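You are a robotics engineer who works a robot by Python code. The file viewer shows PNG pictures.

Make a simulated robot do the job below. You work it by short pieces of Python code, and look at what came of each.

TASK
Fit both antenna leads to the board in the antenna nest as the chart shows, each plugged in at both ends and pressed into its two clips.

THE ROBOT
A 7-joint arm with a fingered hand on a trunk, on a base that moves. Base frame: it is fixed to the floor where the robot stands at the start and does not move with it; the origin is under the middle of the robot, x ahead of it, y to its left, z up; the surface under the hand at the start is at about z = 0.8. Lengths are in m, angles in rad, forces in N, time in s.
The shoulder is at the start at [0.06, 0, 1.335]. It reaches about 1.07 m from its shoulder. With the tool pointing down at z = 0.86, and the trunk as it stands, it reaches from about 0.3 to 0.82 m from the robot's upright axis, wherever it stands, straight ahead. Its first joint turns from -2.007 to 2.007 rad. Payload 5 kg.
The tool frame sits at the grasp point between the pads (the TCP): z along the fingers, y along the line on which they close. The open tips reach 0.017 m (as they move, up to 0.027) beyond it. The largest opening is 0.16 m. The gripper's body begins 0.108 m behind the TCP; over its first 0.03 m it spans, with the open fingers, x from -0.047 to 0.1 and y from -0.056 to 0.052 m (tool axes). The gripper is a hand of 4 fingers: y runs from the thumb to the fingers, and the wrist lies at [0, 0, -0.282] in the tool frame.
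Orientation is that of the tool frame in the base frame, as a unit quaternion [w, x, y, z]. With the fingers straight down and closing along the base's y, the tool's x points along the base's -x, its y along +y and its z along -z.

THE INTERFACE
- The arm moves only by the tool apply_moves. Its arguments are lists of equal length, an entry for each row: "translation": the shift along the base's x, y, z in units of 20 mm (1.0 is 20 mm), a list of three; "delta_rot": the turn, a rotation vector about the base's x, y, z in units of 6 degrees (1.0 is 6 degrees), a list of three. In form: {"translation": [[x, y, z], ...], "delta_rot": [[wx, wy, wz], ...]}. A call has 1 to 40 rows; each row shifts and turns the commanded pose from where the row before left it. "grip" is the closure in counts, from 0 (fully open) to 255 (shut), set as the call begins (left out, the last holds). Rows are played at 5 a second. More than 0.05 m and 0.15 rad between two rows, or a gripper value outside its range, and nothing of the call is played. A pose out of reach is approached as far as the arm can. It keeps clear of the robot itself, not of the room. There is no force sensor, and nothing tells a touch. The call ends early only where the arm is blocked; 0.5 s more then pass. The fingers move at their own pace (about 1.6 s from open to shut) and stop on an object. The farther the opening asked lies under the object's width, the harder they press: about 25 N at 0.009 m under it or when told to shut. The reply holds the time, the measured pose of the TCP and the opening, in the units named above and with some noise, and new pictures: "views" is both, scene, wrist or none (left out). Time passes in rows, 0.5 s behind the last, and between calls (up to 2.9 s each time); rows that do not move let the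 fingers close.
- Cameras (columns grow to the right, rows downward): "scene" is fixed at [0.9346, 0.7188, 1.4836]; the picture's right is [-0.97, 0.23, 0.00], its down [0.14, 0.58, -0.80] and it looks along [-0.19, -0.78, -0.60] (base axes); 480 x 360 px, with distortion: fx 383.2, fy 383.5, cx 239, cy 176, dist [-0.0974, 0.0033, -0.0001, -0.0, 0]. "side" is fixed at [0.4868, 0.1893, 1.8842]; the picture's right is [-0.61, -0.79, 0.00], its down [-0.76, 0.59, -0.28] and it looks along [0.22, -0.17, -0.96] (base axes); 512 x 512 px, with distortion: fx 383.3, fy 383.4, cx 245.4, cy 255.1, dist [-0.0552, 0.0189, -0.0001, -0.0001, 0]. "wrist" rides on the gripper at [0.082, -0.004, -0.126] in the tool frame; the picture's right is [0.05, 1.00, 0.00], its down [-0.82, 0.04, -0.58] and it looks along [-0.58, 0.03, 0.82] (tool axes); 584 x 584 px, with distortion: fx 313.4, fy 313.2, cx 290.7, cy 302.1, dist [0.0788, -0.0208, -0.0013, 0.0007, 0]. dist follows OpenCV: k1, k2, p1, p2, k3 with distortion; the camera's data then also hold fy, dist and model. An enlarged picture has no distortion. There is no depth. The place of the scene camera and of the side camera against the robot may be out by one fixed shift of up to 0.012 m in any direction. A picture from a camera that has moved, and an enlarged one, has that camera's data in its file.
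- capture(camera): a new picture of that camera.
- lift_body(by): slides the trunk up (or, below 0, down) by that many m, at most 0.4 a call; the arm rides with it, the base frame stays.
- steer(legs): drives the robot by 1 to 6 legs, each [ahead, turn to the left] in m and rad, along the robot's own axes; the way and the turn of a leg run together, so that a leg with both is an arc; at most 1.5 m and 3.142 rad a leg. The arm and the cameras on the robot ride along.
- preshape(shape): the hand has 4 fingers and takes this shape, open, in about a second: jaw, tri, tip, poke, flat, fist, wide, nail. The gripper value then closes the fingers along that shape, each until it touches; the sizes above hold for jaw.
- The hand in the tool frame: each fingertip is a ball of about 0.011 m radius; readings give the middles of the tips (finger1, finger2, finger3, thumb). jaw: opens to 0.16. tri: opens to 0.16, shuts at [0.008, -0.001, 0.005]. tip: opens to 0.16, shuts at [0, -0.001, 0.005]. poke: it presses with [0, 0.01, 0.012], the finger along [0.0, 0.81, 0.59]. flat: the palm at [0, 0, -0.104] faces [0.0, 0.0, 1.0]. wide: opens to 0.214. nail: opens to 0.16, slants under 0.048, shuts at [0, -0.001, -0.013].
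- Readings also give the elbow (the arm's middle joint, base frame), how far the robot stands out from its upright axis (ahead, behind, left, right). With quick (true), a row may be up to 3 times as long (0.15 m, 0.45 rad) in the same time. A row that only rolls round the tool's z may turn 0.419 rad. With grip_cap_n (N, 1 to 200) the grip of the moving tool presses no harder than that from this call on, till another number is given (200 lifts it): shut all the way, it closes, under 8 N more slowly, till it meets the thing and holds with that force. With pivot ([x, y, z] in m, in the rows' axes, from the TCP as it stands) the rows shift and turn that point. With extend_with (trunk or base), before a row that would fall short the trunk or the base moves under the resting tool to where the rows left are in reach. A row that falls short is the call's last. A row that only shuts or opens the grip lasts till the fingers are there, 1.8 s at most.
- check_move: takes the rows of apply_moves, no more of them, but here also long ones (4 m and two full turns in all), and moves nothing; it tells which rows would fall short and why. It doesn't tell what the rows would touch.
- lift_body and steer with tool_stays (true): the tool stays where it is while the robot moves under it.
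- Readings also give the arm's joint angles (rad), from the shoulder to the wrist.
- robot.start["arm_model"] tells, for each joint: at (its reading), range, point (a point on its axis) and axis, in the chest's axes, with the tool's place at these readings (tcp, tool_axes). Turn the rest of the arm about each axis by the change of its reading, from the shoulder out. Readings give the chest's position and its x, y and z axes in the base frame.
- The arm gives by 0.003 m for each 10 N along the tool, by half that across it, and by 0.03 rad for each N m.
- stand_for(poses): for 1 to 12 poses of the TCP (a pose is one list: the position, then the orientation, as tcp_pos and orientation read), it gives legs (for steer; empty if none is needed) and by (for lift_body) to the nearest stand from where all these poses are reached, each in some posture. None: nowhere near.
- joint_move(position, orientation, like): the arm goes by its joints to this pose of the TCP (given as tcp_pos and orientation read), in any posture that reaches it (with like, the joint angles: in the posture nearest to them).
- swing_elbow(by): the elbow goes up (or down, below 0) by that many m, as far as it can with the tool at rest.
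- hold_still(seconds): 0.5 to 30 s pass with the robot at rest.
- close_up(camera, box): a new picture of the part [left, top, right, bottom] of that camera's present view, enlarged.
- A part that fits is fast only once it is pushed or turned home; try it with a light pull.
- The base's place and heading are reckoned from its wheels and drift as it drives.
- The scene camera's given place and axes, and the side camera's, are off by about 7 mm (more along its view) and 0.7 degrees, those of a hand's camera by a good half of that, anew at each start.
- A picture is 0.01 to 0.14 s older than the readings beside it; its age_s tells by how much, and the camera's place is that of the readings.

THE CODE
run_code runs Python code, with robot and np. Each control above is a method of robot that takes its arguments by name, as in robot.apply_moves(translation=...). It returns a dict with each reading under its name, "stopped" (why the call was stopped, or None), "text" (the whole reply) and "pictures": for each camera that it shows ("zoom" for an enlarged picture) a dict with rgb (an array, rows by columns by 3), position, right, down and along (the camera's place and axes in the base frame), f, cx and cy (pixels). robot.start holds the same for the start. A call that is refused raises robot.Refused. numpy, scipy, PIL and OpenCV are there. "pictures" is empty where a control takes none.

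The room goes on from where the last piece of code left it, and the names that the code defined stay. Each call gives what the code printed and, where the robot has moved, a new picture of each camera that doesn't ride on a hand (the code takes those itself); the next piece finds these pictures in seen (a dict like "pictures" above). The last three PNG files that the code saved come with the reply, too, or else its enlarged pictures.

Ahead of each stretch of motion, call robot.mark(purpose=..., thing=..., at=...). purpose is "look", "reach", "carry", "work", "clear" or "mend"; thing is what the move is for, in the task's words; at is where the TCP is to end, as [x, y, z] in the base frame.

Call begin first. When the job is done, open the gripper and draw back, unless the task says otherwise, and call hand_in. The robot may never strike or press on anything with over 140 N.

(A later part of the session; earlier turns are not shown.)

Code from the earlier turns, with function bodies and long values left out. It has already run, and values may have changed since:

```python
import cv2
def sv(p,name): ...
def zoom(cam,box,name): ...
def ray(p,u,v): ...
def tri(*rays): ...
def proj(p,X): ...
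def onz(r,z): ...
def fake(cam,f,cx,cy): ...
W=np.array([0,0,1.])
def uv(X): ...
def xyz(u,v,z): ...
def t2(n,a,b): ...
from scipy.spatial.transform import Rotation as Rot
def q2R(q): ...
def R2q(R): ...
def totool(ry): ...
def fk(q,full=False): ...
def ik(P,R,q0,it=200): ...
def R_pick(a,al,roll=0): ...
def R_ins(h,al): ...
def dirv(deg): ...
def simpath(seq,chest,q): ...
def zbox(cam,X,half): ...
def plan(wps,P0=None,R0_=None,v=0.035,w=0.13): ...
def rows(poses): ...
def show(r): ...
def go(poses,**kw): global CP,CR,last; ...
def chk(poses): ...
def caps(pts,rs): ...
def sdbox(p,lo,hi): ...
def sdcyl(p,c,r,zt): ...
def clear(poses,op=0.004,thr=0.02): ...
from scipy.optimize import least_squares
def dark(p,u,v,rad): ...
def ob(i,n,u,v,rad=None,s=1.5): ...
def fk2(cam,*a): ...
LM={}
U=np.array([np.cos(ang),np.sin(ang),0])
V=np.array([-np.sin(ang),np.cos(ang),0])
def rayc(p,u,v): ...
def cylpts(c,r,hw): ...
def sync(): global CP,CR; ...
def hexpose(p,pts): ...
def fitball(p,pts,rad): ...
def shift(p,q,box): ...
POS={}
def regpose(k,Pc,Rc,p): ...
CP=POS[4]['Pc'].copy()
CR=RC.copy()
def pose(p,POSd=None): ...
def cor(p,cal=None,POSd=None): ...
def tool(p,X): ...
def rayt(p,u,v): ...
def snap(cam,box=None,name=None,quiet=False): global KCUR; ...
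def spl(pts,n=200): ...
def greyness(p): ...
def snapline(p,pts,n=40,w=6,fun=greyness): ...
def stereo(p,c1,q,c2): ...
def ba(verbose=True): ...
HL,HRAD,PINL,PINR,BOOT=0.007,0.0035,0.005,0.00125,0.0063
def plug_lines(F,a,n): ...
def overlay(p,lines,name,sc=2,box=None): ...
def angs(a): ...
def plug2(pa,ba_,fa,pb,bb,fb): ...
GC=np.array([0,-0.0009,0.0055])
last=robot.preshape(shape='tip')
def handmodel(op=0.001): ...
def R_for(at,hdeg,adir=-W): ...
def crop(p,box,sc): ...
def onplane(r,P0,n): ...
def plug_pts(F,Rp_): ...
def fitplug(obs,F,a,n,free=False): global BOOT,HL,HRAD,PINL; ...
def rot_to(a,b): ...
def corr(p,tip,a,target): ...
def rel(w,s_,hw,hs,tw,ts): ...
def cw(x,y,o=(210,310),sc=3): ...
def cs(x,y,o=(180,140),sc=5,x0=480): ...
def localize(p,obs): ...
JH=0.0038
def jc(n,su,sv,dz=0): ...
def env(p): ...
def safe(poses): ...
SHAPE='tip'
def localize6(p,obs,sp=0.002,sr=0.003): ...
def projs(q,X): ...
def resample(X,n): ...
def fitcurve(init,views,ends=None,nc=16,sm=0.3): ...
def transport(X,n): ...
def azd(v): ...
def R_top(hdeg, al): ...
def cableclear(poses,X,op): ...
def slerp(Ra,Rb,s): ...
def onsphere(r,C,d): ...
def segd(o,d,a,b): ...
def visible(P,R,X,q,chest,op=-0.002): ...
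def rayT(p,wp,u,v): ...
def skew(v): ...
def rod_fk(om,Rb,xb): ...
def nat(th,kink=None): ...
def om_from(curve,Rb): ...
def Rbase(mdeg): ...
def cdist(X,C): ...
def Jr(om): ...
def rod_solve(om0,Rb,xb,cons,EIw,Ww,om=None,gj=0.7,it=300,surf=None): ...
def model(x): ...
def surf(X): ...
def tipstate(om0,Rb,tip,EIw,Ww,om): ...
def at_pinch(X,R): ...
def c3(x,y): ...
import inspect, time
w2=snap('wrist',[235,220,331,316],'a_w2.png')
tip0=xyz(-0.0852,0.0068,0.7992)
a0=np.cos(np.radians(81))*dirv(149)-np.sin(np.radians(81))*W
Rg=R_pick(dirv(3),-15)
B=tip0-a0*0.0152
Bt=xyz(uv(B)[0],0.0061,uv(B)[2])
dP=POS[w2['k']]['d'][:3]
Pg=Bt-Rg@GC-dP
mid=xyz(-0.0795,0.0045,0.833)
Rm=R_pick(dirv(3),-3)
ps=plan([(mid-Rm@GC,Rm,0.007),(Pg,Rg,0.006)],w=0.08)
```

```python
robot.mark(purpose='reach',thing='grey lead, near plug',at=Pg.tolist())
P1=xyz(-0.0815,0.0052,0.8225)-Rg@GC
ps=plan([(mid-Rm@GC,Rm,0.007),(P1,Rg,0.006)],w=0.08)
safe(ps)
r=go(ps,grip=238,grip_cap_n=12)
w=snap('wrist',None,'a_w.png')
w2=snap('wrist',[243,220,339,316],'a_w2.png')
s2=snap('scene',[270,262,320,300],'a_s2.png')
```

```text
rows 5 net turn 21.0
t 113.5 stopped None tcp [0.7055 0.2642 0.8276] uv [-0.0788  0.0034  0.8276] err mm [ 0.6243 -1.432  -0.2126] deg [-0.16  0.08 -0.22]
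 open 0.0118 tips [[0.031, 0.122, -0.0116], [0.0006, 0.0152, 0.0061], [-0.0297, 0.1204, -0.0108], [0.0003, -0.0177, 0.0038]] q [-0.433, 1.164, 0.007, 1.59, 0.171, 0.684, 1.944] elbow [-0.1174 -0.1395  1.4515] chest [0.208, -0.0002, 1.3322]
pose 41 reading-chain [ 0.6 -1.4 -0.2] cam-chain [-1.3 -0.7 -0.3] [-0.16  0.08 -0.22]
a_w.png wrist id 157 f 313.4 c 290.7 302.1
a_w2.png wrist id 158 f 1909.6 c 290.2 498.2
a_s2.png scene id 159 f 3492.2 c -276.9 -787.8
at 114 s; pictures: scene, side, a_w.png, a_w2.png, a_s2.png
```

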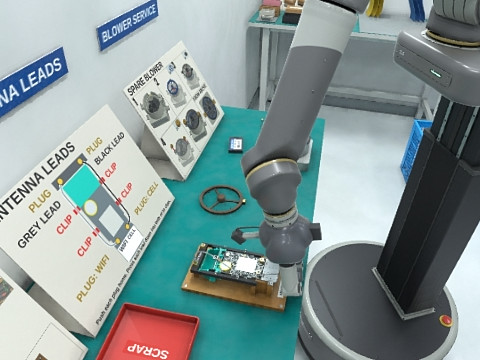

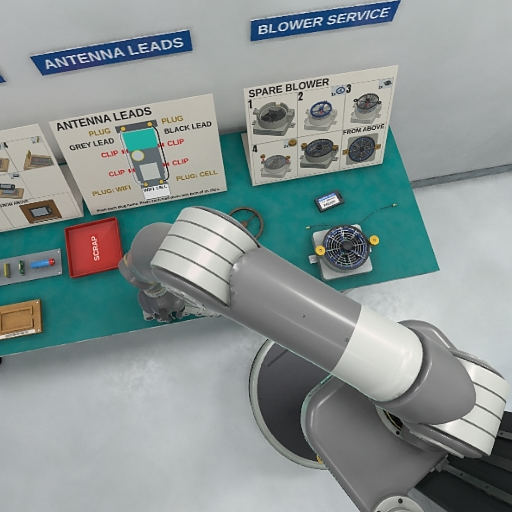

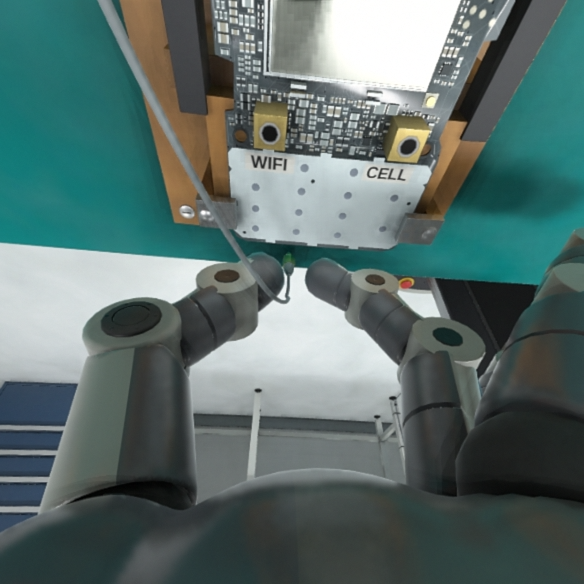

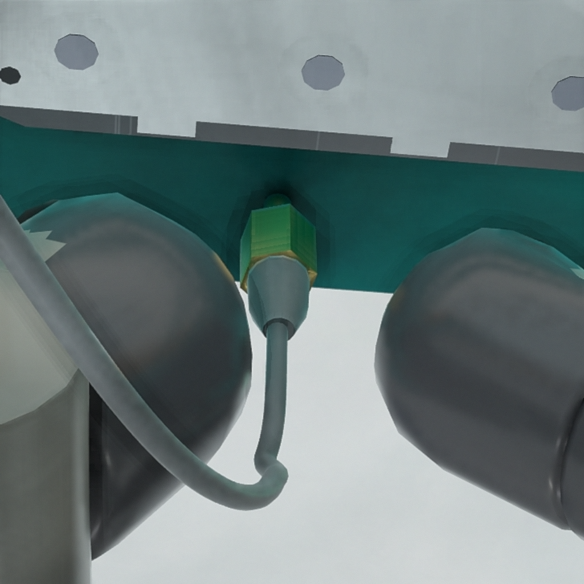

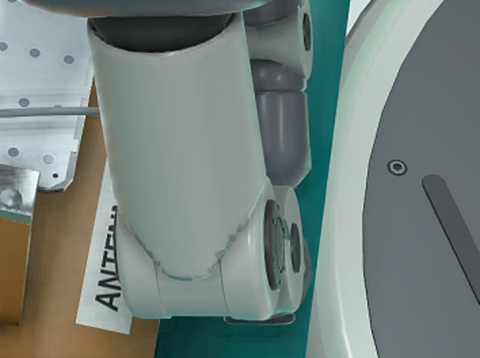

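```python
for n in ['wifi','cell','sNL','clampL','clampR']:
    print(n,proj(cor(w),LM[n]).round(1))
hw=dark(w,269,132,7);hc=dark(w,409,145,7);print(hw,hc)
wz=snap('wrist',[264,240,312,288],'a_w2.png')
localize(w,[(LM['wifi'],np.array(hw)),(LM['cell'],np.array(hc)),(LM['sNL'],np.array([187,211.5]))])
print(uv(onz(rayc(w2,278,200),0.7995)))
```

```text
wifi [270.6 132.3]
cell [410.  145.9]
sNL [187.4 211. ]
clampL [207.1 214.2]
clampR [429.9 233.1]
(np.float64(268.2074220106135), np.float64(134.35402717849524)) (np.float64(406.39239448391135), np.float64(149.01337233597994))
a_w2.png wrist id 160 f 3816.1 c 325.0 754.6
loc [ 0.47 -0.82  0.39] [ 0.3  0.7 -0.1 -1.  -0.4  0.5  0.2 -0.4  0.2]
[-0.0846  0.0065  0.7995]
at 114 s; pictures: a_w2.png
```

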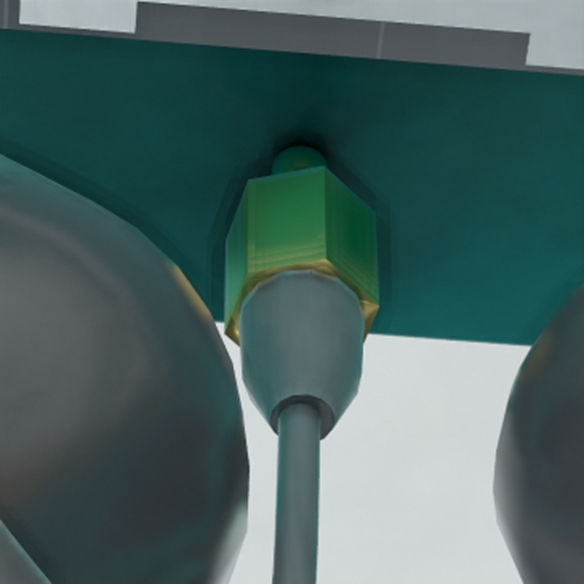

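```python
j1=snap('wrist',[246,108,294,156],'a_j1.png');j2=snap('wrist',[385,121,433,169],'a_j2.png')
```

```text
a_j1.png wrist id 161 f 3879.8 c 544.0 2349.1
a_j2.png wrist id 162 f 3899.3 c -1137.7 2190.4
at 114 s; pictures: a_j1.png, a_j2.png
```

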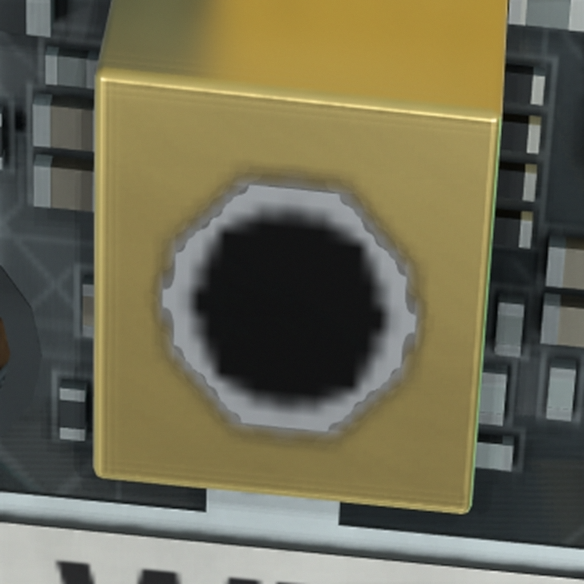

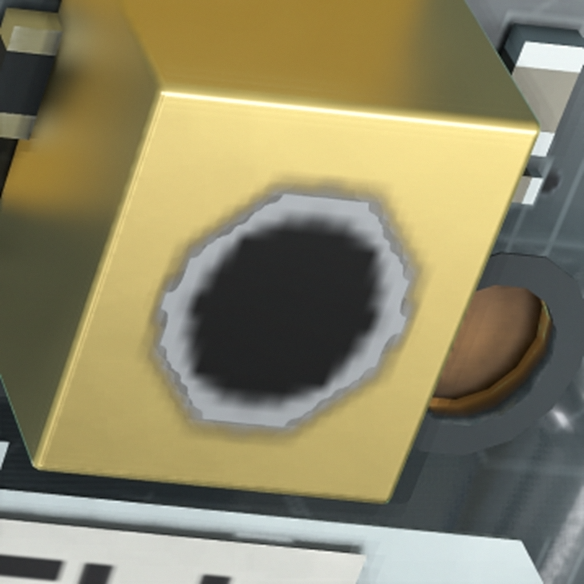

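```python
def loc_z(p,obs,sp=0.002):
    """obs: (X,(u,v),pic,sigma)"""
    k=p['k']
    def f(x):
        return np.r_[np.ravel([(proj(cor(pp,None,{k:np.r_[x,POS[k]['d'][3:]]}),X)-np.array(a))/s for X,a,pp,s in obs]),x/sp]
    s=least_squares(f,np.zeros(3),x_scale=0.001);POS[k]['d']=np.r_[s.x,POS[k]['d'][3:]];print('loc',(s.x*1000).round(2),s.fun.round(1))
loc_z(w,[(LM['wifi'],(289,308),j1,4),(LM['cell'],(285,311),j2,4),(LM['sNL'],(187,211.5),w,1)])
obs=[(wz,'F',247,179,2),(wz,'F',326,166,2),(wz,'F',375,208,2),(wz,'F',226,232,2),(wz,'R',245,277,3),(wz,'R',327,260,3),(wz,'R',379,305,2),(wz,'R',224,330,2),(wz,'boot',302,419,3),(wz,'tip',299,166,3)]
def fitplug2(obs,F,a,n,cons):
    """cons: function(F,a)-> list of residuals"""
    a=a/np.linalg.norm(a);n=n-a*(n@a);n/=np.linalg.norm(n);R0_=np.c_[n,np.cross(a,n),a]
    qs={id(o[0]):cor(o[0]) for o in obs}
    def f(x):
        Rn=Rot.from_rotvec(x[3:6]).as_matrix()@R0_
        pts=plug_pts(x[:3],Rn);res=[]
        for p,k,u,v,s in obs:
            d=np.array([proj(qs[id(p)],X)-[u,v] for X in pts[k]]);res+=list(d[np.argmin((d**2).sum(1))]/s)
        return np.array(res+list(x[3:6]/0.5)+list(cons(x[:3],Rn[:,2])))
    best=None
    for ph in (0,0.35,0.7):
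        s=least_squares(f,np.r_[F,a*ph],x_scale=np.r_[[0.001]*3,[0.1]*3])
        if best is None or s.cost<best.cost: best=s
    s=best;Rn_=Rot.from_rotvec(s.x[3:6]).as_matrix()@R0_
    print('fit res',s.fun[:2*len(obs)].round(1),s.fun[2*len(obs)+3:].round(1))
    return s.x[:3],Rn_[:,2],Rn_[:,0]
F,a,n=fitplug2(obs,xyz(-0.0846,0.0065,0.8043),-W,U,lambda F,a:[((F+a*PINL)[2]-0.7995)/0.0004])
print('tip',uv(F+a*PINL),'az',azd(a),'droop',np.degrees(np.arcsin(-a[2])),'dims',HL,HRAD,PINL,BOOT)
for d_ in (0,0.0117,0.015,0.018): print(d_,tool(wz,F+a*PINL-a*d_).round(4))
overlay(wz,plug_lines(F,a,n),'a_o.png',1)
print(uv(pose(wz)[0]))
```

```text
loc [ 0.25 -0.37  0.26] [-0.  -0.6 -0.   0.6  0.2 -0.2  0.1 -0.2  0.1]
fit res [ 0.7 -0.9 -0.8 -0.9  0.2  1.  -0.3  1.7  1.  -0.9 -0.4  0.4 -0.3  1.2  0.1  1.4 -0.1 -2.3  0.2 -2.7] [-0.1]
tip [-0.0849  0.0068  0.7995] az 165.6 droop 85.56596152406345 dims 0.0068949272893391814 0.0034888478478657297 0.004810020821461146 0.006174462844837346
0 [ 0.0024 -0.0034  0.0289]
0.0117 [ 0.0002 -0.0031  0.0174]
0.015 [-0.0004 -0.003   0.0141]
0.018 [-0.001  -0.003   0.0112]
[-0.0796  0.0037  0.828 ]
at 114 s; pictures: a_o.png
```

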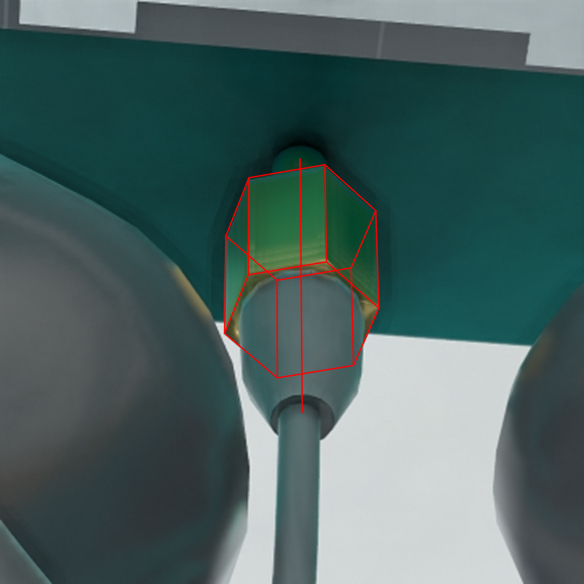

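```python
tipb=F+a*PINL
Pw,Rw=pose(wz)
Bp=tipb-a*0.0148
dl=Bp-(Pw+Rw@GC)
print(dl*1000)
P2=CP+dl
ps=plan([(P2,CR,0.005)])
clear([(P2+POS[wz['k']]['d'][:3],CR)],0.005,0.005)
r=go(ps)
wz1=snap('wrist',[264,250,312,298],'a_w1.png')
```

```text
[-1.5465  3.0231 -8.4352]
clear {('nails', 'table'): (-0.0003, 0), ('thtip', 'table'): (0.0033, 0), ('ftip', 'table'): (0.0032, 0), ('f1', 'table'): (-0.0014, 0)}
t 114.4 stopped None tcp [0.7031 0.2674 0.8206] uv [-0.0824  0.0051  0.8206] err mm [-0.2292 -1.2551  1.2226] deg [-0.16  0.08 -0.22]
 open 0.0118 tips [[0.03, 0.1208, -0.0109], [0.0006, 0.0152, 0.0061], [-0.0294, 0.1179, -0.0092], [0.0003, -0.0177, 0.0038]] q [-0.44, 1.18, 0.009, 1.581, 0.178, 0.675, 1.95] elbow [-0.1193 -0.1365  1.443 ] chest [0.2083, -0.0001, 1.3322]
pose 42 reading-chain [-0.2 -1.3  1.2] cam-chain [0.1 0.  0.9] [-0.16  0.08 -0.22]
a_w1.png wrist id 163 f 3816.1 c 325.0 633.3
at 114 s; pictures: scene, side, a_w1.png
```

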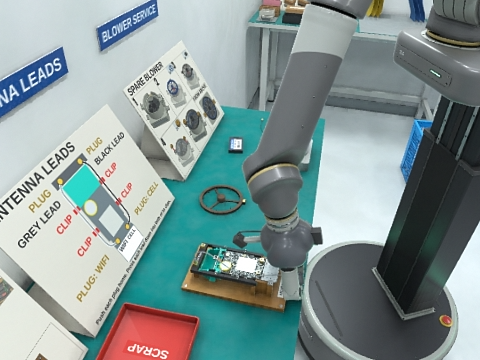

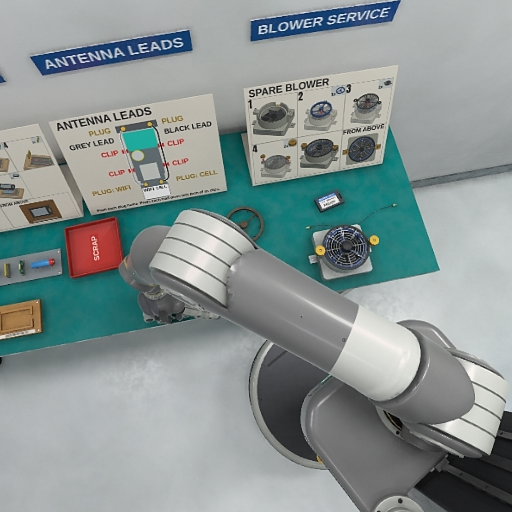

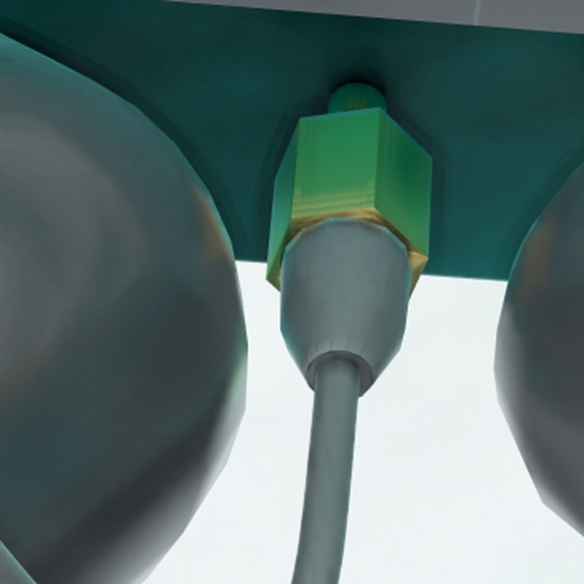

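```python
w=snap('wrist',None,'a_w.png')
w2=snap('wrist',[215,205,375,365],'a_w2.png')
Pw,Rw=pose(wz1)
for nm,X in (('GC',GC),('th',np.array(last['fingertips'][3])),('f2',np.array(last['fingertips'][1]))):
    print(nm,proj(cor(wz1),Pw+Rw@X).round(0),proj(cor(w2),Pw+Rw@X).round(0))
obs=[(wz1,'F',299,117,2),(wz1,'F',380,106,2),(wz1,'F',432,154,2),(wz1,'F',275,177,2),(wz1,'R',294,219,3),(wz1,'R',377,209,3),(wz1,'R',428,258,2),(wz1,'R',268,282,2),(wz1,'boot',340,376,3),(wz1,'tip',357,104,3)]
F,a,n=fitplug2(obs,F,a,n,lambda F,a:[((F+a*PINL)[2]-0.7995)/0.0004])
print('tip',uv(F+a*PINL),'az',azd(a),'droop',np.degrees(np.arcsin(-a[2])))
for d_ in (0,0.0117,0.015,0.018): print(d_,tool(wz1,F+a*PINL-a*d_).round(4))
for n_ in ['wifi','cell','sNL','clampL','clampR']:
    print(n_,proj(cor(w),LM[n_]).round(1))
```

```text
a_w.png wrist id 164 f 313.4 c 290.7 302.1
a_w2.png wrist id 165 f 1150.5 c 276.6 353.5
GC [351. 344.] [284. 266.]
th [-55. 341.] [162. 265.]
f2 [735. 341.] [400. 265.]
fit res [ 0.3  0.4 -0.4  0.3  0.3  0.7  0.   0.3 -0.6  0.9 -0.9  0.4  0.6  0.7 -0.4 -0.3  0.9 -2.3  0.1 -2.2] [0.2]
tip [-0.084   0.0069  0.7996] az -157.2 droop 85.49070490724284
0 [ 0.004  -0.0008  0.0199]
0.0117 [ 0.0019 -0.0011  0.0084]
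0.015 [ 0.0012 -0.0012  0.0051]
0.018 [ 0.0007 -0.0013  0.0022]
wifi [279.1 136.1]
cell [432.4 150.4]
sNL [187.5 216.9]
clampL [208.7 223.2]
clampR [447.9 242.7]
at 114 s; pictures: a_w.png, a_w2.png
```

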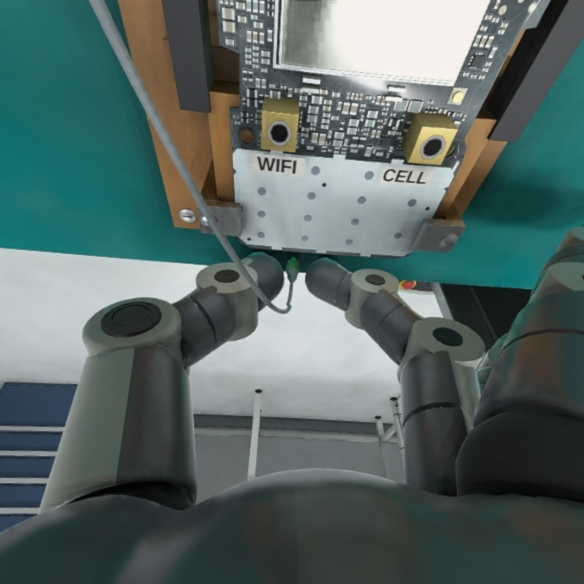

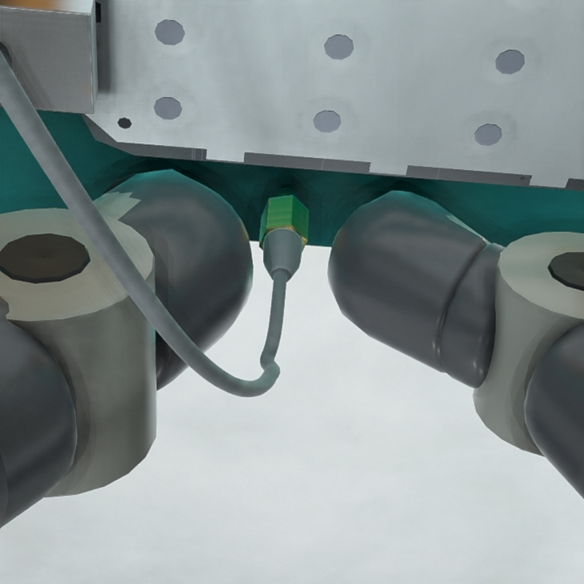

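```python
def zoomat(X,half=24,cam='wrist',name=None,ref=None,off=(0,0)):
    ref=ref or w
    c=proj(cor(ref),X)+np.array(off);return snap(cam,[c[0]-half,c[1]-half,c[0]+half,c[1]+half],name,quiet=True)
def hole(p,c=None):
    g=p['rgb'].astype(float).mean(2)
    m=(cv2.GaussianBlur(g,(0,0),2)<60).astype(np.uint8)
    nn,lab,st,ce=cv2.connectedComponentsWithStats(m)
    c=np.array(c if c is not None else [g.shape[1]/2,g.shape[0]/2])
    cand=[i for i in range(1,nn) if st[i,4]>300 and st[i,4]/(st[i,2]*st[i,3])>0.6]
    i=min(cand,key=lambda i:np.linalg.norm(ce[i]-c));return ce[i],st[i]
j1=zoomat(LM['wifi']);j2=zoomat(LM['cell']);j3=zoomat(LM['sNL'],name='a_j3.png')
h1=hole(j1);h2=hole(j2);print(h1,h2)
loc_z(w,[(LM['wifi'],h1[0],j1,4),(LM['cell'],h2[0],j2,4)])
print(proj(cor(j3),LM['sNL']))
F,a,n=fitplug2(obs,F,a,n,lambda F,a:[((F+a*PINL)[2]-0.7995)/0.0004])
print('tip',uv(F+a*PINL),'az',azd(a),'droop',np.degrees(np.arcsin(-a[2])))
for d_ in (0,0.0117,0.015,0.018): print(d_,tool(wz1,F+a*PINL-a*d_).round(4))
print(fitball(w2,[(252,270),(245,238),(228,208),(243,305)],-0.012),fitball(w2,[(329,265),(335,236),(352,211),(341,305)],0.0104))
```

```text
(array([295.4233, 258.0183]), array([  191,   155,   210,   207, 33195], dtype=int32)) (array([297.6465, 259.7721]), array([  196,   166,   205,   189, 29673], dtype=int32))
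loc [-0.31  0.15  0.58] [ 0.  -0.4 -0.   0.4 -0.2  0.1  0.3]
[287.223  271.9905]
fit res [ 0.4  0.5 -0.5  0.4  0.1  0.7  0.2  0.2 -0.5  0.9 -0.9  0.5  0.5  0.7 -0.2 -0.4  0.9 -2.4  0.  -2.2] [0.4]
tip [-0.0848  0.0068  0.7996] az -156.6 droop 85.67194562090263
0 [ 0.0037 -0.0008  0.0205]
0.0117 [ 0.0015 -0.0011  0.009 ]
0.015 [ 0.0009 -0.0012  0.0058]
0.018 [ 0.0003 -0.0013  0.0028]
(array([-0.0175,  0.0035,  0.0121]), np.float64(0.0001106334568746585)) (array([0.0158, 0.0074, 0.0104]), np.float64(1.2840263960065684e-05))
at 114 s; pictures: a_j3.png
```

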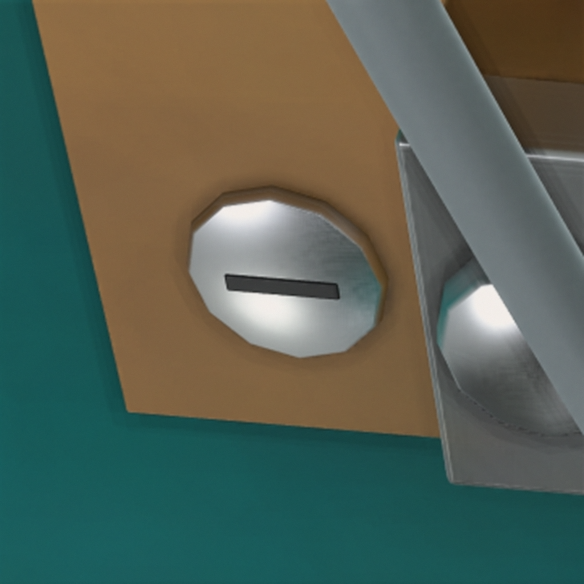

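```python
P3=CP+CR@np.array([0.0008,0,0.0002])
r=go([(P3,CR)])
r=go([(P3,CR)],grip=254,grip_cap_n=12)
wz2=snap('wrist',[264,250,312,298],'a_w1.png')
w=snap('wrist',None,'a_w.png')
```

```text
t 115.1 stopped None tcp [0.7062 0.2683 0.8205] uv [-0.0801  0.0074  0.8205] err mm [ 2.2127 -0.0607  1.5228] deg [-0.07 -0.05 -0.24]
 open 0.0118 tips [[0.03, 0.1208, -0.0109], [0.0006, 0.0152, 0.0061], [-0.0301, 0.1189, -0.0104], [0.0003, -0.0177, 0.0038]] q [-0.438, 1.182, 0.009, 1.576, 0.176, 0.679, 1.948] elbow [-0.1193 -0.1365  1.443 ] chest [0.2084, -0.0001, 1.3322]
t 116.4 stopped None tcp [0.7061 0.2683 0.8205] uv [-0.0802  0.0073  0.8205] err mm [ 2.1127 -0.0607  1.5228] deg [-0.07 -0.05 -0.24]
 open 0.0038 tips [[0.0304, 0.112, -0.0049], [0.0001, 0.009, 0.0048], [-0.0297, 0.1106, -0.0027], [0.0005, -0.0131, 0.0037]] q [-0.438, 1.182, 0.009, 1.576, 0.176, 0.679, 1.948] elbow [-0.1193 -0.1365  1.443 ] chest [0.2083, -0.0001, 1.3322]
pose 43 reading-chain [ 2.1 -0.1  1.5] cam-chain [-0.4  0.6  0.5] [-0.07 -0.05 -0.24]
a_w1.png wrist id 169 f 3816.1 c 325.0 633.3
a_w.png wrist id 170 f 313.4 c 290.7 302.1
at 116 s; pictures: scene, side, a_w1.png, a_w.png
```

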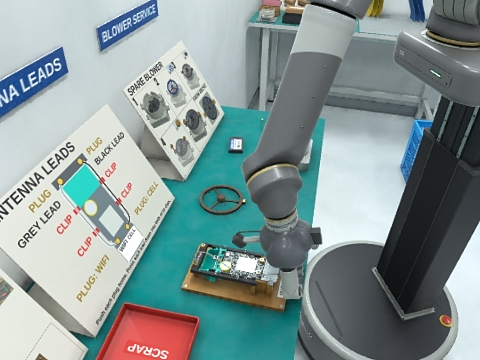

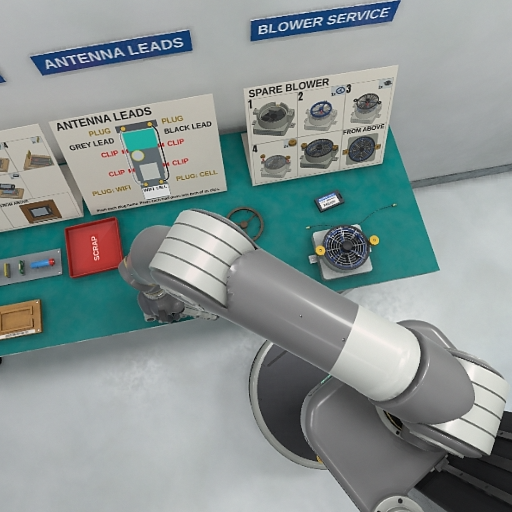

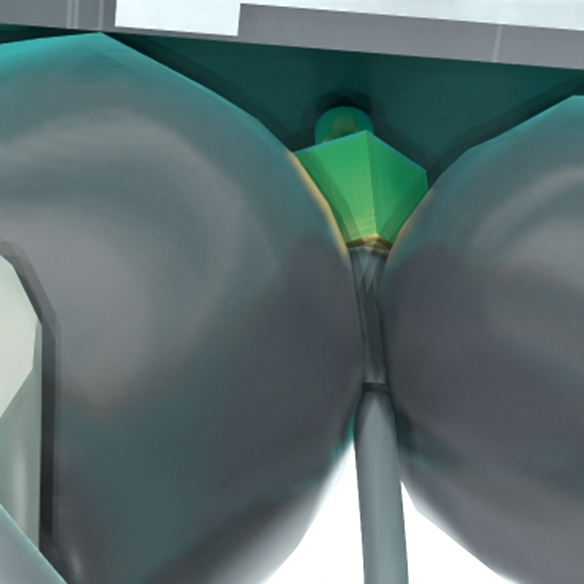

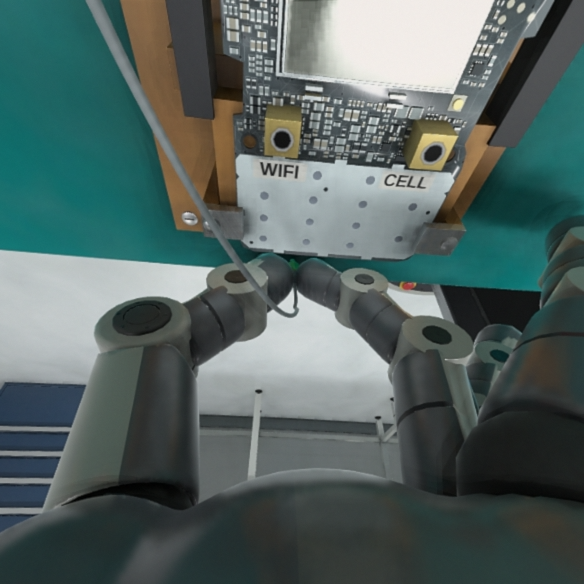

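```python
j1=zoomat(LM['wifi']);j2=zoomat(LM['cell'])
h1=hole(j1);h2=hole(j2);print(h1,h2)
loc_z(w,[(LM['wifi'],h1[0],j1,4),(LM['cell'],h2[0],j2,4)])
obs=[(wz2,'F',365,131,2),(wz2,'F',425,172,2),(wz2,'F',297,152,3),(wz2,'R',372,238,3),(wz2,'boot',375,405,5),(wz2,'tip',344,130,4)]
F,a,n=fitplug2(obs,F,a,n,lambda F,a:[((F+a*PINL)[2]-0.7995)/0.0003])
print('tip',uv(F+a*PINL),'az',azd(a),'droop',np.degrees(np.arcsin(-a[2])))
for d_ in (0,0.0117,0.015,0.018): print(d_,tool(wz2,F+a*PINL-a*d_).round(4))
TT=tool(wz2,F+a*PINL);AT=pose(wz2)[1].T@a;NT=pose(wz2)[1].T@n;print(TT,AT)
overlay(wz2,plug_lines(F,a,n),'a_o.png',1)
d1=snap('side',[135,270,205,340],'a_d.png')
```

```text
(array([305.1818, 276.3914]), array([  203,   177,   206,   200, 31566], dtype=int32)) (array([291.664 , 273.5282]), array([  191,   182,   203,   185, 28690], dtype=int32))
loc [0.14 0.18 0.91] [-0.  -0.3  0.   0.4  0.1  0.1  0.5]
fit res [ 0.6  0.8  0.5 -0.3 -2.2  1.2  1.3 -0.1 -1.3 -1.3  0.1 -1.5] [-0.]
tip [-0.0852  0.008   0.7995] az 136.8 droop 84.80578975898375
0 [ 0.0021 -0.0013  0.021 ]
0.0117 [-0.0002 -0.0005  0.0095]
0.015 [-0.0008 -0.0003  0.0063]
0.018 [-0.0014 -0.0001  0.0034]
[ 0.0021 -0.0013  0.021 ] [ 0.197  -0.0659  0.9782]
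a_d.png side id 173 f 2775.4 c 804.6 -107.5
at 116 s; pictures: a_o.png, a_d.png
```

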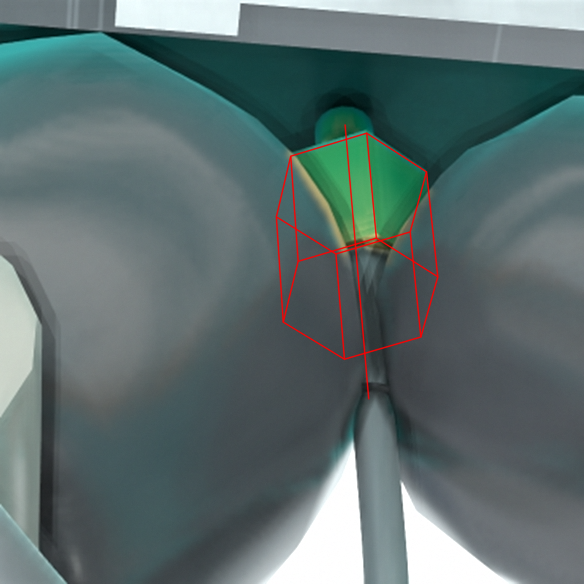

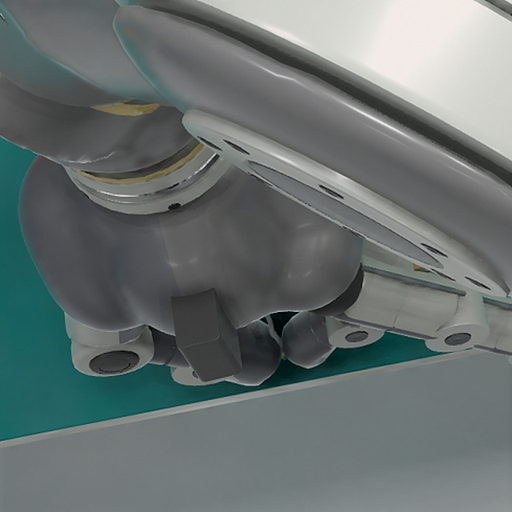

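```python
Rw=pose(wz2)[1]
R1=rot_to(Rw@AT,-W)@CR
dP=POS[wz2['k']]['d'][:3]
def tipat(X,R): return X-R@TT
T0=CP+CR@TT
wps=[(tipat(T0+W*0.012,CR),CR,0.007),(tipat(xyz(-0.08,0.009,0.842),slerp(CR,R1,0.5)),slerp(CR,R1,0.5),0.016),(tipat(xyz(-0.063,0.011,0.861),R1),R1,0.016),(tipat(xyz(-0.03,0.015,0.867),R1),R1,0.018),(tipat(LM['wifi']+W*0.010,R1),R1,0.012)]
ps=plan(wps)
clear(ps,0.004,0.008)
safe(ps)
robot.mark(purpose='carry',thing='grey lead, near plug to the WIFI jack',at=ps[-1][0].tolist())
r=go(ps)
w=snap('wrist',None,'a_w.png')
wz=snap('wrist',[264,235,324,295],'a_w1.png')
s2=snap('scene',[180,205,320,310],'a_s2.png')
```

```text
clear {('nails', 'table'): (0.0051, 0), ('f1', 'table'): (0.004, 0)}
rows 12 net turn 5.2
t 119.2 stopped None tcp [0.785  0.2384 0.8856] uv [0.0037 0.0166 0.8856] err mm [ 0.8898 -2.1902  0.8797] deg [-0.16  0.04 -0.47]
 open 0.0034 tips [[0.0298, 0.0964, 0.0039], [0.0001, 0.009, 0.0048], [-0.0297, 0.1058, 0.0002], [0.0005, -0.0131, 0.0037]] q [-0.459, 1.127, -0.105, 1.421, 0.026, 0.93, 1.953] elbow [-0.1242 -0.1396  1.4639] chest [0.2089, 0.0006, 1.3334]
pose 44 reading-chain [ 0.9 -2.2  0.9] cam-chain [-1.2 -1.7  0.1] [-0.16  0.04 -0.47]
a_w.png wrist id 174 f 313.4 c 290.7 302.1
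a_w1.png wrist id 175 f 3053.9 c 260.1 652.2
a_s2.png scene id 176 f 1280.5 c 202.3 -96.9
at 119 s; pictures: scene, side, a_w.png, a_w1.png, a_s2.png
```

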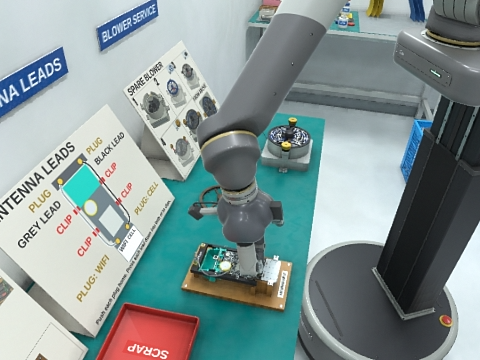

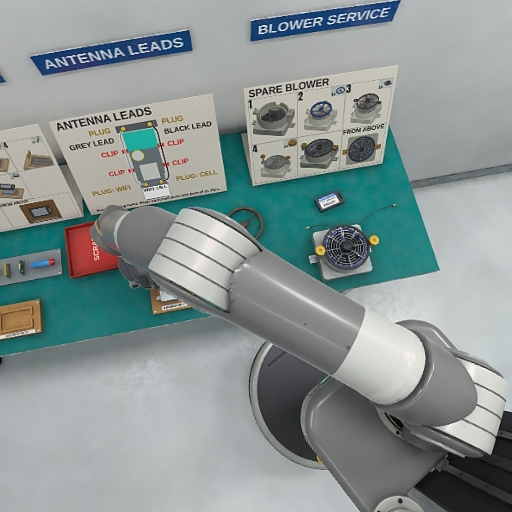

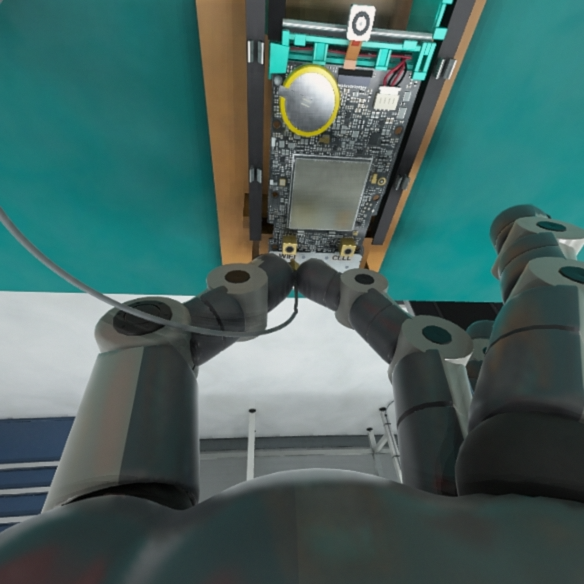

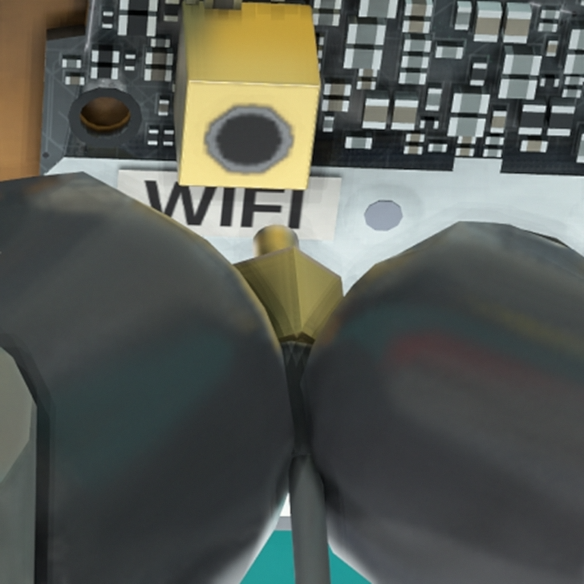

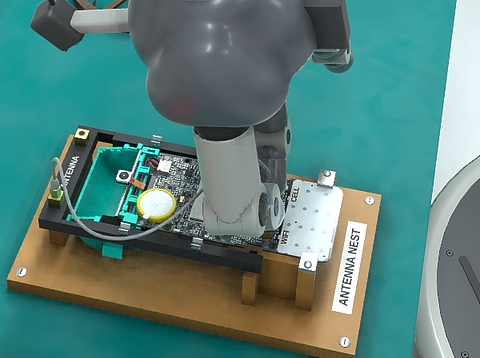

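```python
wz3=snap('wrist',[264,250,312,298],'a_w1.png')
j1=zoomat(LM['wifi'],name='a_j1.png');j2=zoomat(LM['cell']);j3=zoomat(LM['cam'],name='a_j3.png')
def hole(p,c=None,th=75):
    g=p['rgb'].astype(float).mean(2)
    m=(cv2.GaussianBlur(g,(0,0),2)<th).astype(np.uint8)
    nn,lab,st,ce=cv2.connectedComponentsWithStats(m)
    c=np.array(c if c is not None else [g.shape[1]/2,g.shape[0]/2])
    cand=[i for i in range(1,nn) if st[i,4]>300 and st[i,4]/(st[i,2]*st[i,3])>0.68]
    i=min(cand,key=lambda i:np.linalg.norm(ce[i]-c));return ce[i],st[i]
h1=hole(j1);h2=hole(j2);print(h1,h2)
print(proj(cor(j1),LM['wifi']),proj(cor(j2),LM['cell']),proj(cor(j3),LM['cam']))
```

```text
a_w1.png wrist id 177 f 3816.1 c 325.0 633.3
Traceback (most recent call last):
  File "code124", line 3, in <module>
    j1=zoomat(LM['wifi'],name='a_j1.png');j2=zoomat(LM['cell']);j3=zoomat(LM['cam'],name='a_j3.png')
                                                                   ~~~~~~^^^^^^^^^^^^^^^^^^^^^^^^^^^
  File "code120", line 4, in zoomat
    c=proj(cor(ref),X)+np.array(off);return snap(cam,[c[0]-half,c[1]-half,c[0]+half,c[1]+half],name,quiet=True)
                                            ~~~~^^^^^^^^^^^^^^^^^^^^^^^^^^^^^^^^^^^^^^^^^^^^^^^^^^^^^^^^^^^^^^^
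  File "code31", line 36, in snap
    r=robot.capture(camera=cam) if box is None else robot.close_up(camera=cam,box=[int(round(b)) for b in box])
                                                    ~~~~~~~~~~~~~~^^^^^^^^^^^^^^^^^^^^^^^^^^^^^^^^^^^^^^^^^^^^^
Refused: -3 is not a number from 0 to 584
at 119 s; pictures: a_w1.png, a_j1.png
```

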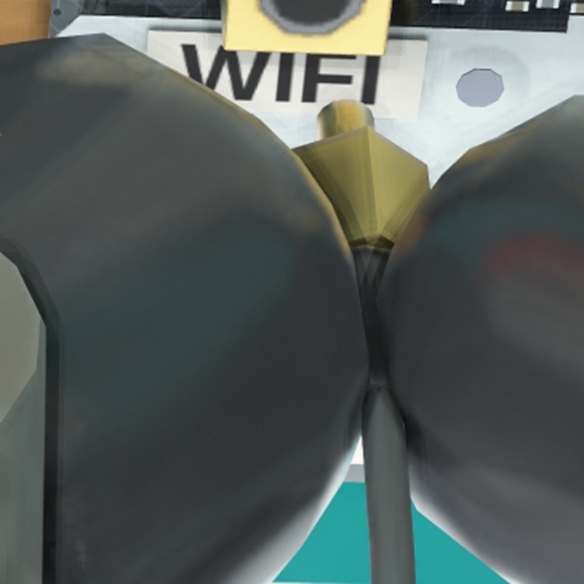

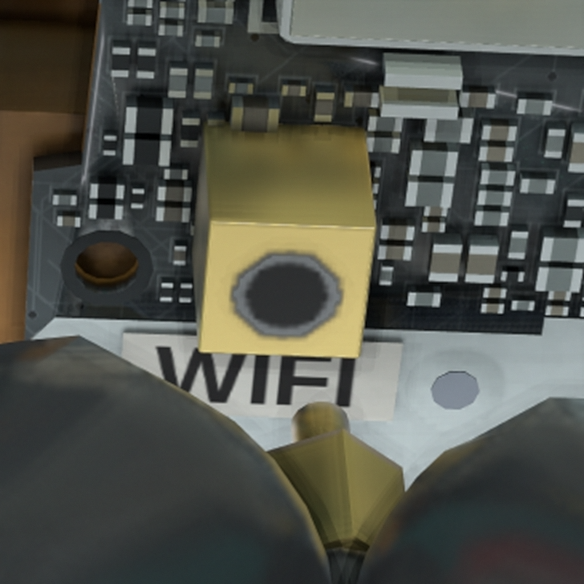

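```python
def zoomat(X,half=24,cam='wrist',name=None,ref=None,off=(0,0)):
    ref=ref or w
    c=proj(cor(ref),X)+np.array(off);H_,W_=ref['rgb'].shape[:2]
    c=np.clip(c,half,[W_-half,H_-half])
    return snap(cam,[c[0]-half,c[1]-half,c[0]+half,c[1]+half],name,quiet=True)
def hole(p,c=None,th=75):
    g=p['rgb'].astype(float).mean(2)
    m=(cv2.GaussianBlur(g,(0,0),2)<th).astype(np.uint8)
    nn,lab,st,ce=cv2.connectedComponentsWithStats(m)
    c=np.array(c if c is not None else [g.shape[1]/2,g.shape[0]/2])
    cand=[i for i in range(1,nn) if st[i,4]>300 and st[i,4]/(st[i,2]*st[i,3])>0.68]
    i=min(cand,key=lambda i:np.linalg.norm(ce[i]-c));return ce[i],st[i]
j3=zoomat(LM['cam'],name='a_j3.png')
h1=hole(j1);h2=hole(j2);print(h1,h2)
print(proj(cor(j1),LM['wifi']),proj(cor(j2),LM['cell']),proj(cor(j3),LM['cam']))
```

```text
(array([286.0849, 294.7571]), array([ 246,  264,   81,   63, 3994], dtype=int32)) (array([279.5265, 295.8452]), array([ 241,  266,   78,   61, 3715], dtype=int32))
[291.458 291.599] [288.0363 295.2277] [295.6781 244.7881]
at 119 s; pictures: a_j3.png
```

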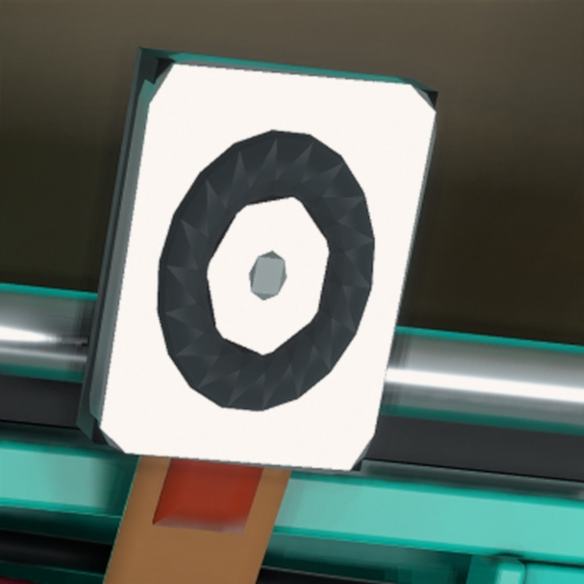

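```python
def loc_z6(p,obs,sp=0.002,sr=0.004):
    k=p['k']
    def f(x):
        return np.r_[np.ravel([(proj(cor(pp,None,{k:x}),X)-np.array(a))/s for X,a,pp,s in obs]),x[:3]/sp,x[3:]/sr]
    s=least_squares(f,np.zeros(6),x_scale=0.001);POS[k]['d']=s.x;print('loc',(s.x*1000).round(2),s.fun[:-6].round(1))
loc_z6(w,[(LM['wifi'],h1[0],j1,1),(LM['cell'],h2[0],j2,1),(LM['cam'],(267,274),j3,12)])
Pw,Rw=pose(wz3)
obs=[(wz3,'F',368,127,2),(wz3,'F',427,167,2),(wz3,'F',297,149,3),(wz3,'R',374,235,3),(wz3,'boot',378,402,5),(wz3,'tip',346,124,4)]
TTold=TT.copy()
F,a,n=fitplug2(obs,Pw+Rw@(TT-AT*PINL),Rw@AT,Rw@NT,lambda F,a:list((tool(wz3,F+a*PINL-a*0.0148)-(TT-AT*0.0148))/0.0002))
TT=tool(wz3,F+a*PINL);AT=Rw.T@a;NT=Rw.T@n;print(TT,AT)
tipw=F+a*PINL
d=tipw-LM['wifi'];print('tip-hole uvz',np.array([d@U,d@V,d[2]])*1000,'az',azd(a),'droop',np.degrees(np.arcsin(-a[2])))
```

```text
loc [ 0.57 -0.43  0.7  -0.93  0.33 -2.78] [ 0.1 -0.1 -0.2  0.2  0.3 -0.3]
fit res [ 0.   0.8  0.5 -0.1 -1.6  0.9  1.3  0.1 -1.5 -1.   0.2 -1.4] [0.5 0.4 0.2]
[ 0.0024 -0.0012  0.021 ] [ 0.21   -0.0664  0.9754]
tip-hole uvz [ 1.2952 -0.9495 10.826 ] az -5.0 droop 89.22578357115404
at 119 s; pictures: none, as the robot has not moved
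```

```python
P1,R1=corr(wz3,tipw,a,LM['wifi']+W*0.0015)
robot.mark(purpose='work',thing='grey lead, near plug into the WIFI jack',at=(P1-W*0.007).tolist())
r=go(plan([(P1,R1,0.005)]))
w=snap('wrist',None,'a_w.png')
wz4=snap('wrist',[264,240,312,288],'a_w1.png')
```

```text
t 120.1 stopped None tcp [0.7846 0.2398 0.8759] uv [0.0027 0.0177 0.8759] err mm [ 0.9693 -2.0744  0.531 ] deg [-0.17  0.13 -0.42]
 open 0.0034 tips [[0.0298, 0.0964, 0.0039], [0.0001, 0.009, 0.0048], [-0.0297, 0.1058, 0.0002], [0.0005, -0.0131, 0.0037]] q [-0.45, 1.155, -0.096, 1.395, 0.03, 0.941, 1.943] elbow [-0.1226 -0.1381  1.4531] chest [0.2088, 0.0008, 1.3334]
pose 45 reading-chain [ 1.  -2.1  0.5] cam-chain [-0.6 -0.7 -0.3] [-0.17  0.13 -0.42]
a_w.png wrist id 181 f 313.4 c 290.7 302.1
a_w1.png wrist id 182 f 3816.1 c 325.0 754.6
at 120 s; pictures: scene, side, a_w.png, a_w1.png
```

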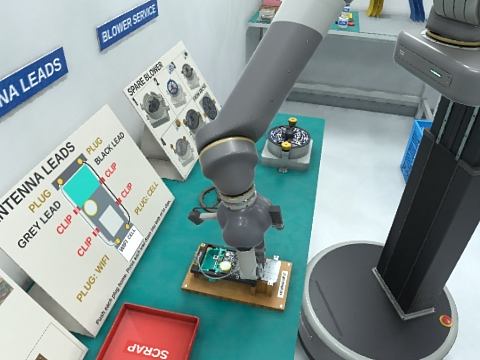

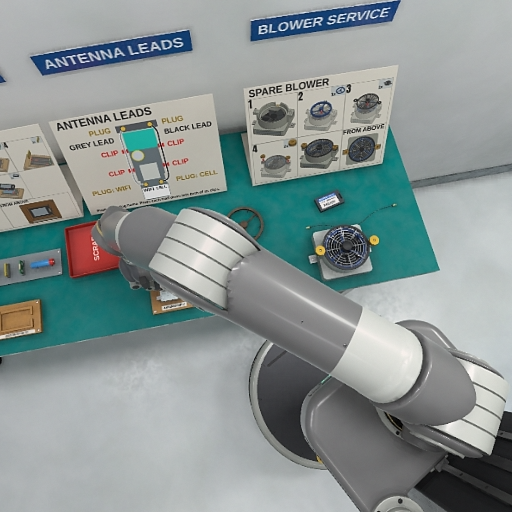

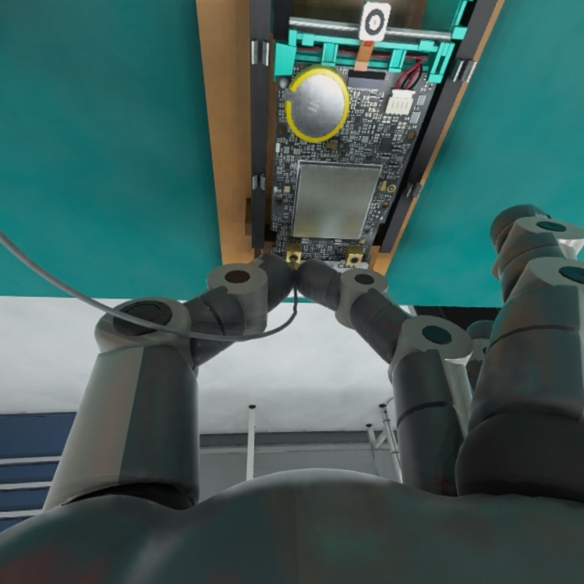

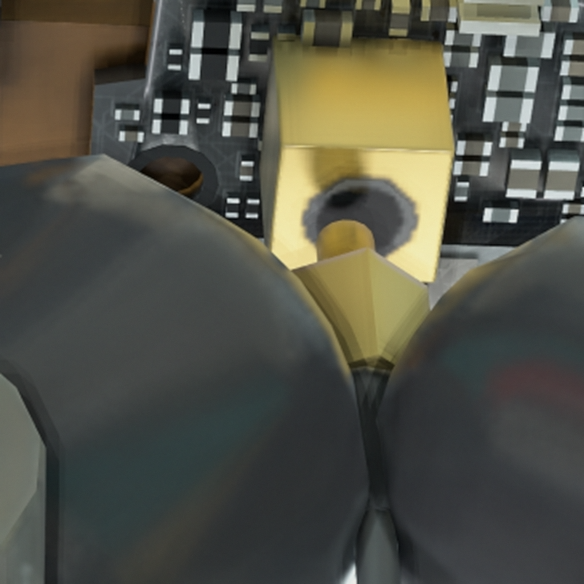

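```python
j2=zoomat(LM['cell'],name='a_j2.png');j3=zoomat(LM['cam'],name='a_j3.png')
try:
    h2=hole(j2,th=90);print(h2)
except Exception as e: print(e)
print(proj(cor(wz4),LM['wifi']),proj(cor(j2),LM['cell']),proj(cor(j3),LM['cam']))
print(JH,[proj(cor(wz4),jc('wifi',su,sv_)).round(0) for su,sv_ in((1,1),(1,-1),(-1,-1))])
```

```text
(array([298.3989, 293.5636]), array([ 257,  262,   84,   64, 4109], dtype=int32))
[356.1767 218.4338] [296.8353 294.7075] [285.7542 248.2586]
0.0038 [array([279., 144.]), array([450., 151.]), array([430., 283.])]
at 120 s; pictures: a_j2.png, a_j3.png
```

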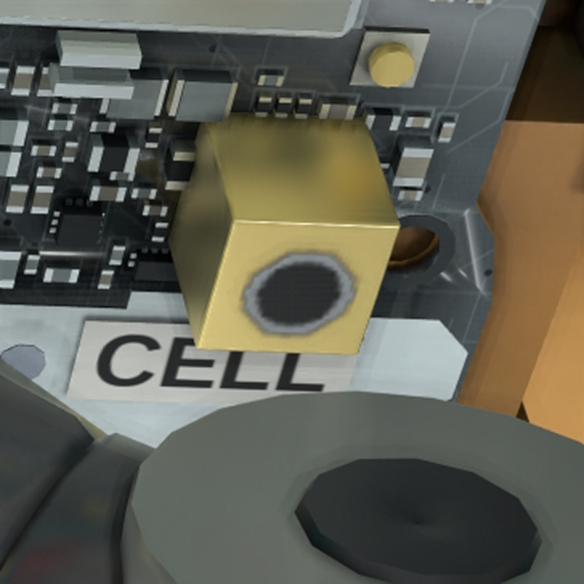

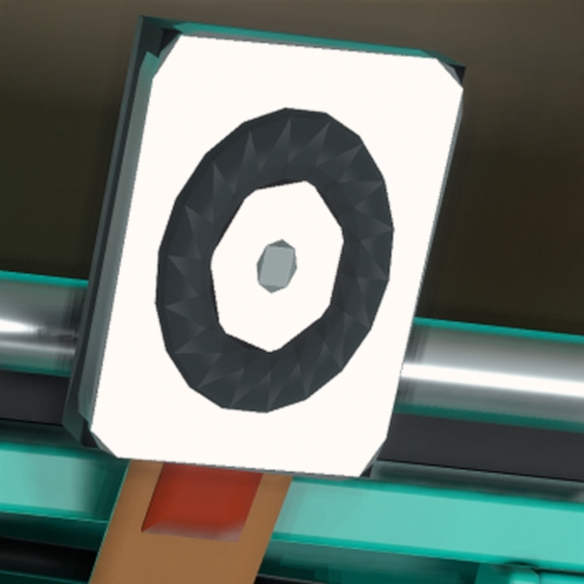

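```python
loc_z6(w,[(LM['wifi'],(360,220),wz4,1),(LM['cell'],h2[0],j2,1),(LM['cam'],(276,266),j3,12)])
Pw,Rw=pose(wz4)
tipw=Pw+Rw@TT;a=Rw@AT
print(proj(cor(wz4),tipw))
d=tipw-LM['wifi'];print('tip-hole uvz',np.array([d@U,d@V,d[2]])*1000,'az',azd(a),'droop',np.degrees(np.arcsin(-a[2])))
```

```text
loc [ 0.49  0.05  0.42 -1.32  0.61 -2.58] [ 0.1 -0.2 -0.1  0.2  0.1 -0.2]
[346.6548 239.664 ]
tip-hole uvz [-0.2796  0.6386  1.0784] az -174.1 droop 89.95951385635176
at 120 s; pictures: none, as the robot has not moved
```

```python
P1=CP-np.array([d[0],d[1],0])-W*0.0002
ps=[(P1,CR),(P1-W*0.0016,CR),(P1-W*0.0036,CR),(P1-W*0.0056,CR)]
r=go(ps)
w=snap('wrist',None,'a_w.png')
wz5=snap('wrist',[264,240,312,288],'a_w1.png')
j2=zoomat(LM['cell']);j3=zoomat(LM['cam'],name='a_j3.png')
h2=hole(j2,th=90);print(h2,proj(cor(j2),LM['cell']),proj(cor(j3),LM['cam']))
```

```text
t 121.3 stopped None tcp [0.7852 0.2414 0.8716] uv [0.0025 0.0194 0.8716] err mm [1.6113 0.2214 2.031 ] deg [-0.17  0.13 -0.42]
 open 0.0038 tips [[0.0298, 0.0964, 0.0039], [0.0001, 0.009, 0.0048], [-0.0297, 0.1058, 0.0002], [0.0005, -0.0131, 0.0037]] q [-0.45, 1.166, -0.096, 1.388, 0.031, 0.937, 1.943] elbow [-0.1171 -0.1368  1.4497] chest [0.2087, 0.0007, 1.3334]
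pose 46 reading-chain [1.6 0.2 2. ] cam-chain [-1.2  0.7  1.2] [-0.17  0.13 -0.42]
a_w.png wrist id 185 f 313.4 c 290.7 302.1
a_w1.png wrist id 186 f 3816.1 c 325.0 754.6
(array([290.4363, 294.5917]), array([ 248,  265,   86,   58, 4071], dtype=int32)) [295.3148 296.2678] [293.4211 278.3558]
at 121 s; pictures: scene, side, a_w.png, a_w1.png, a_j3.png
```

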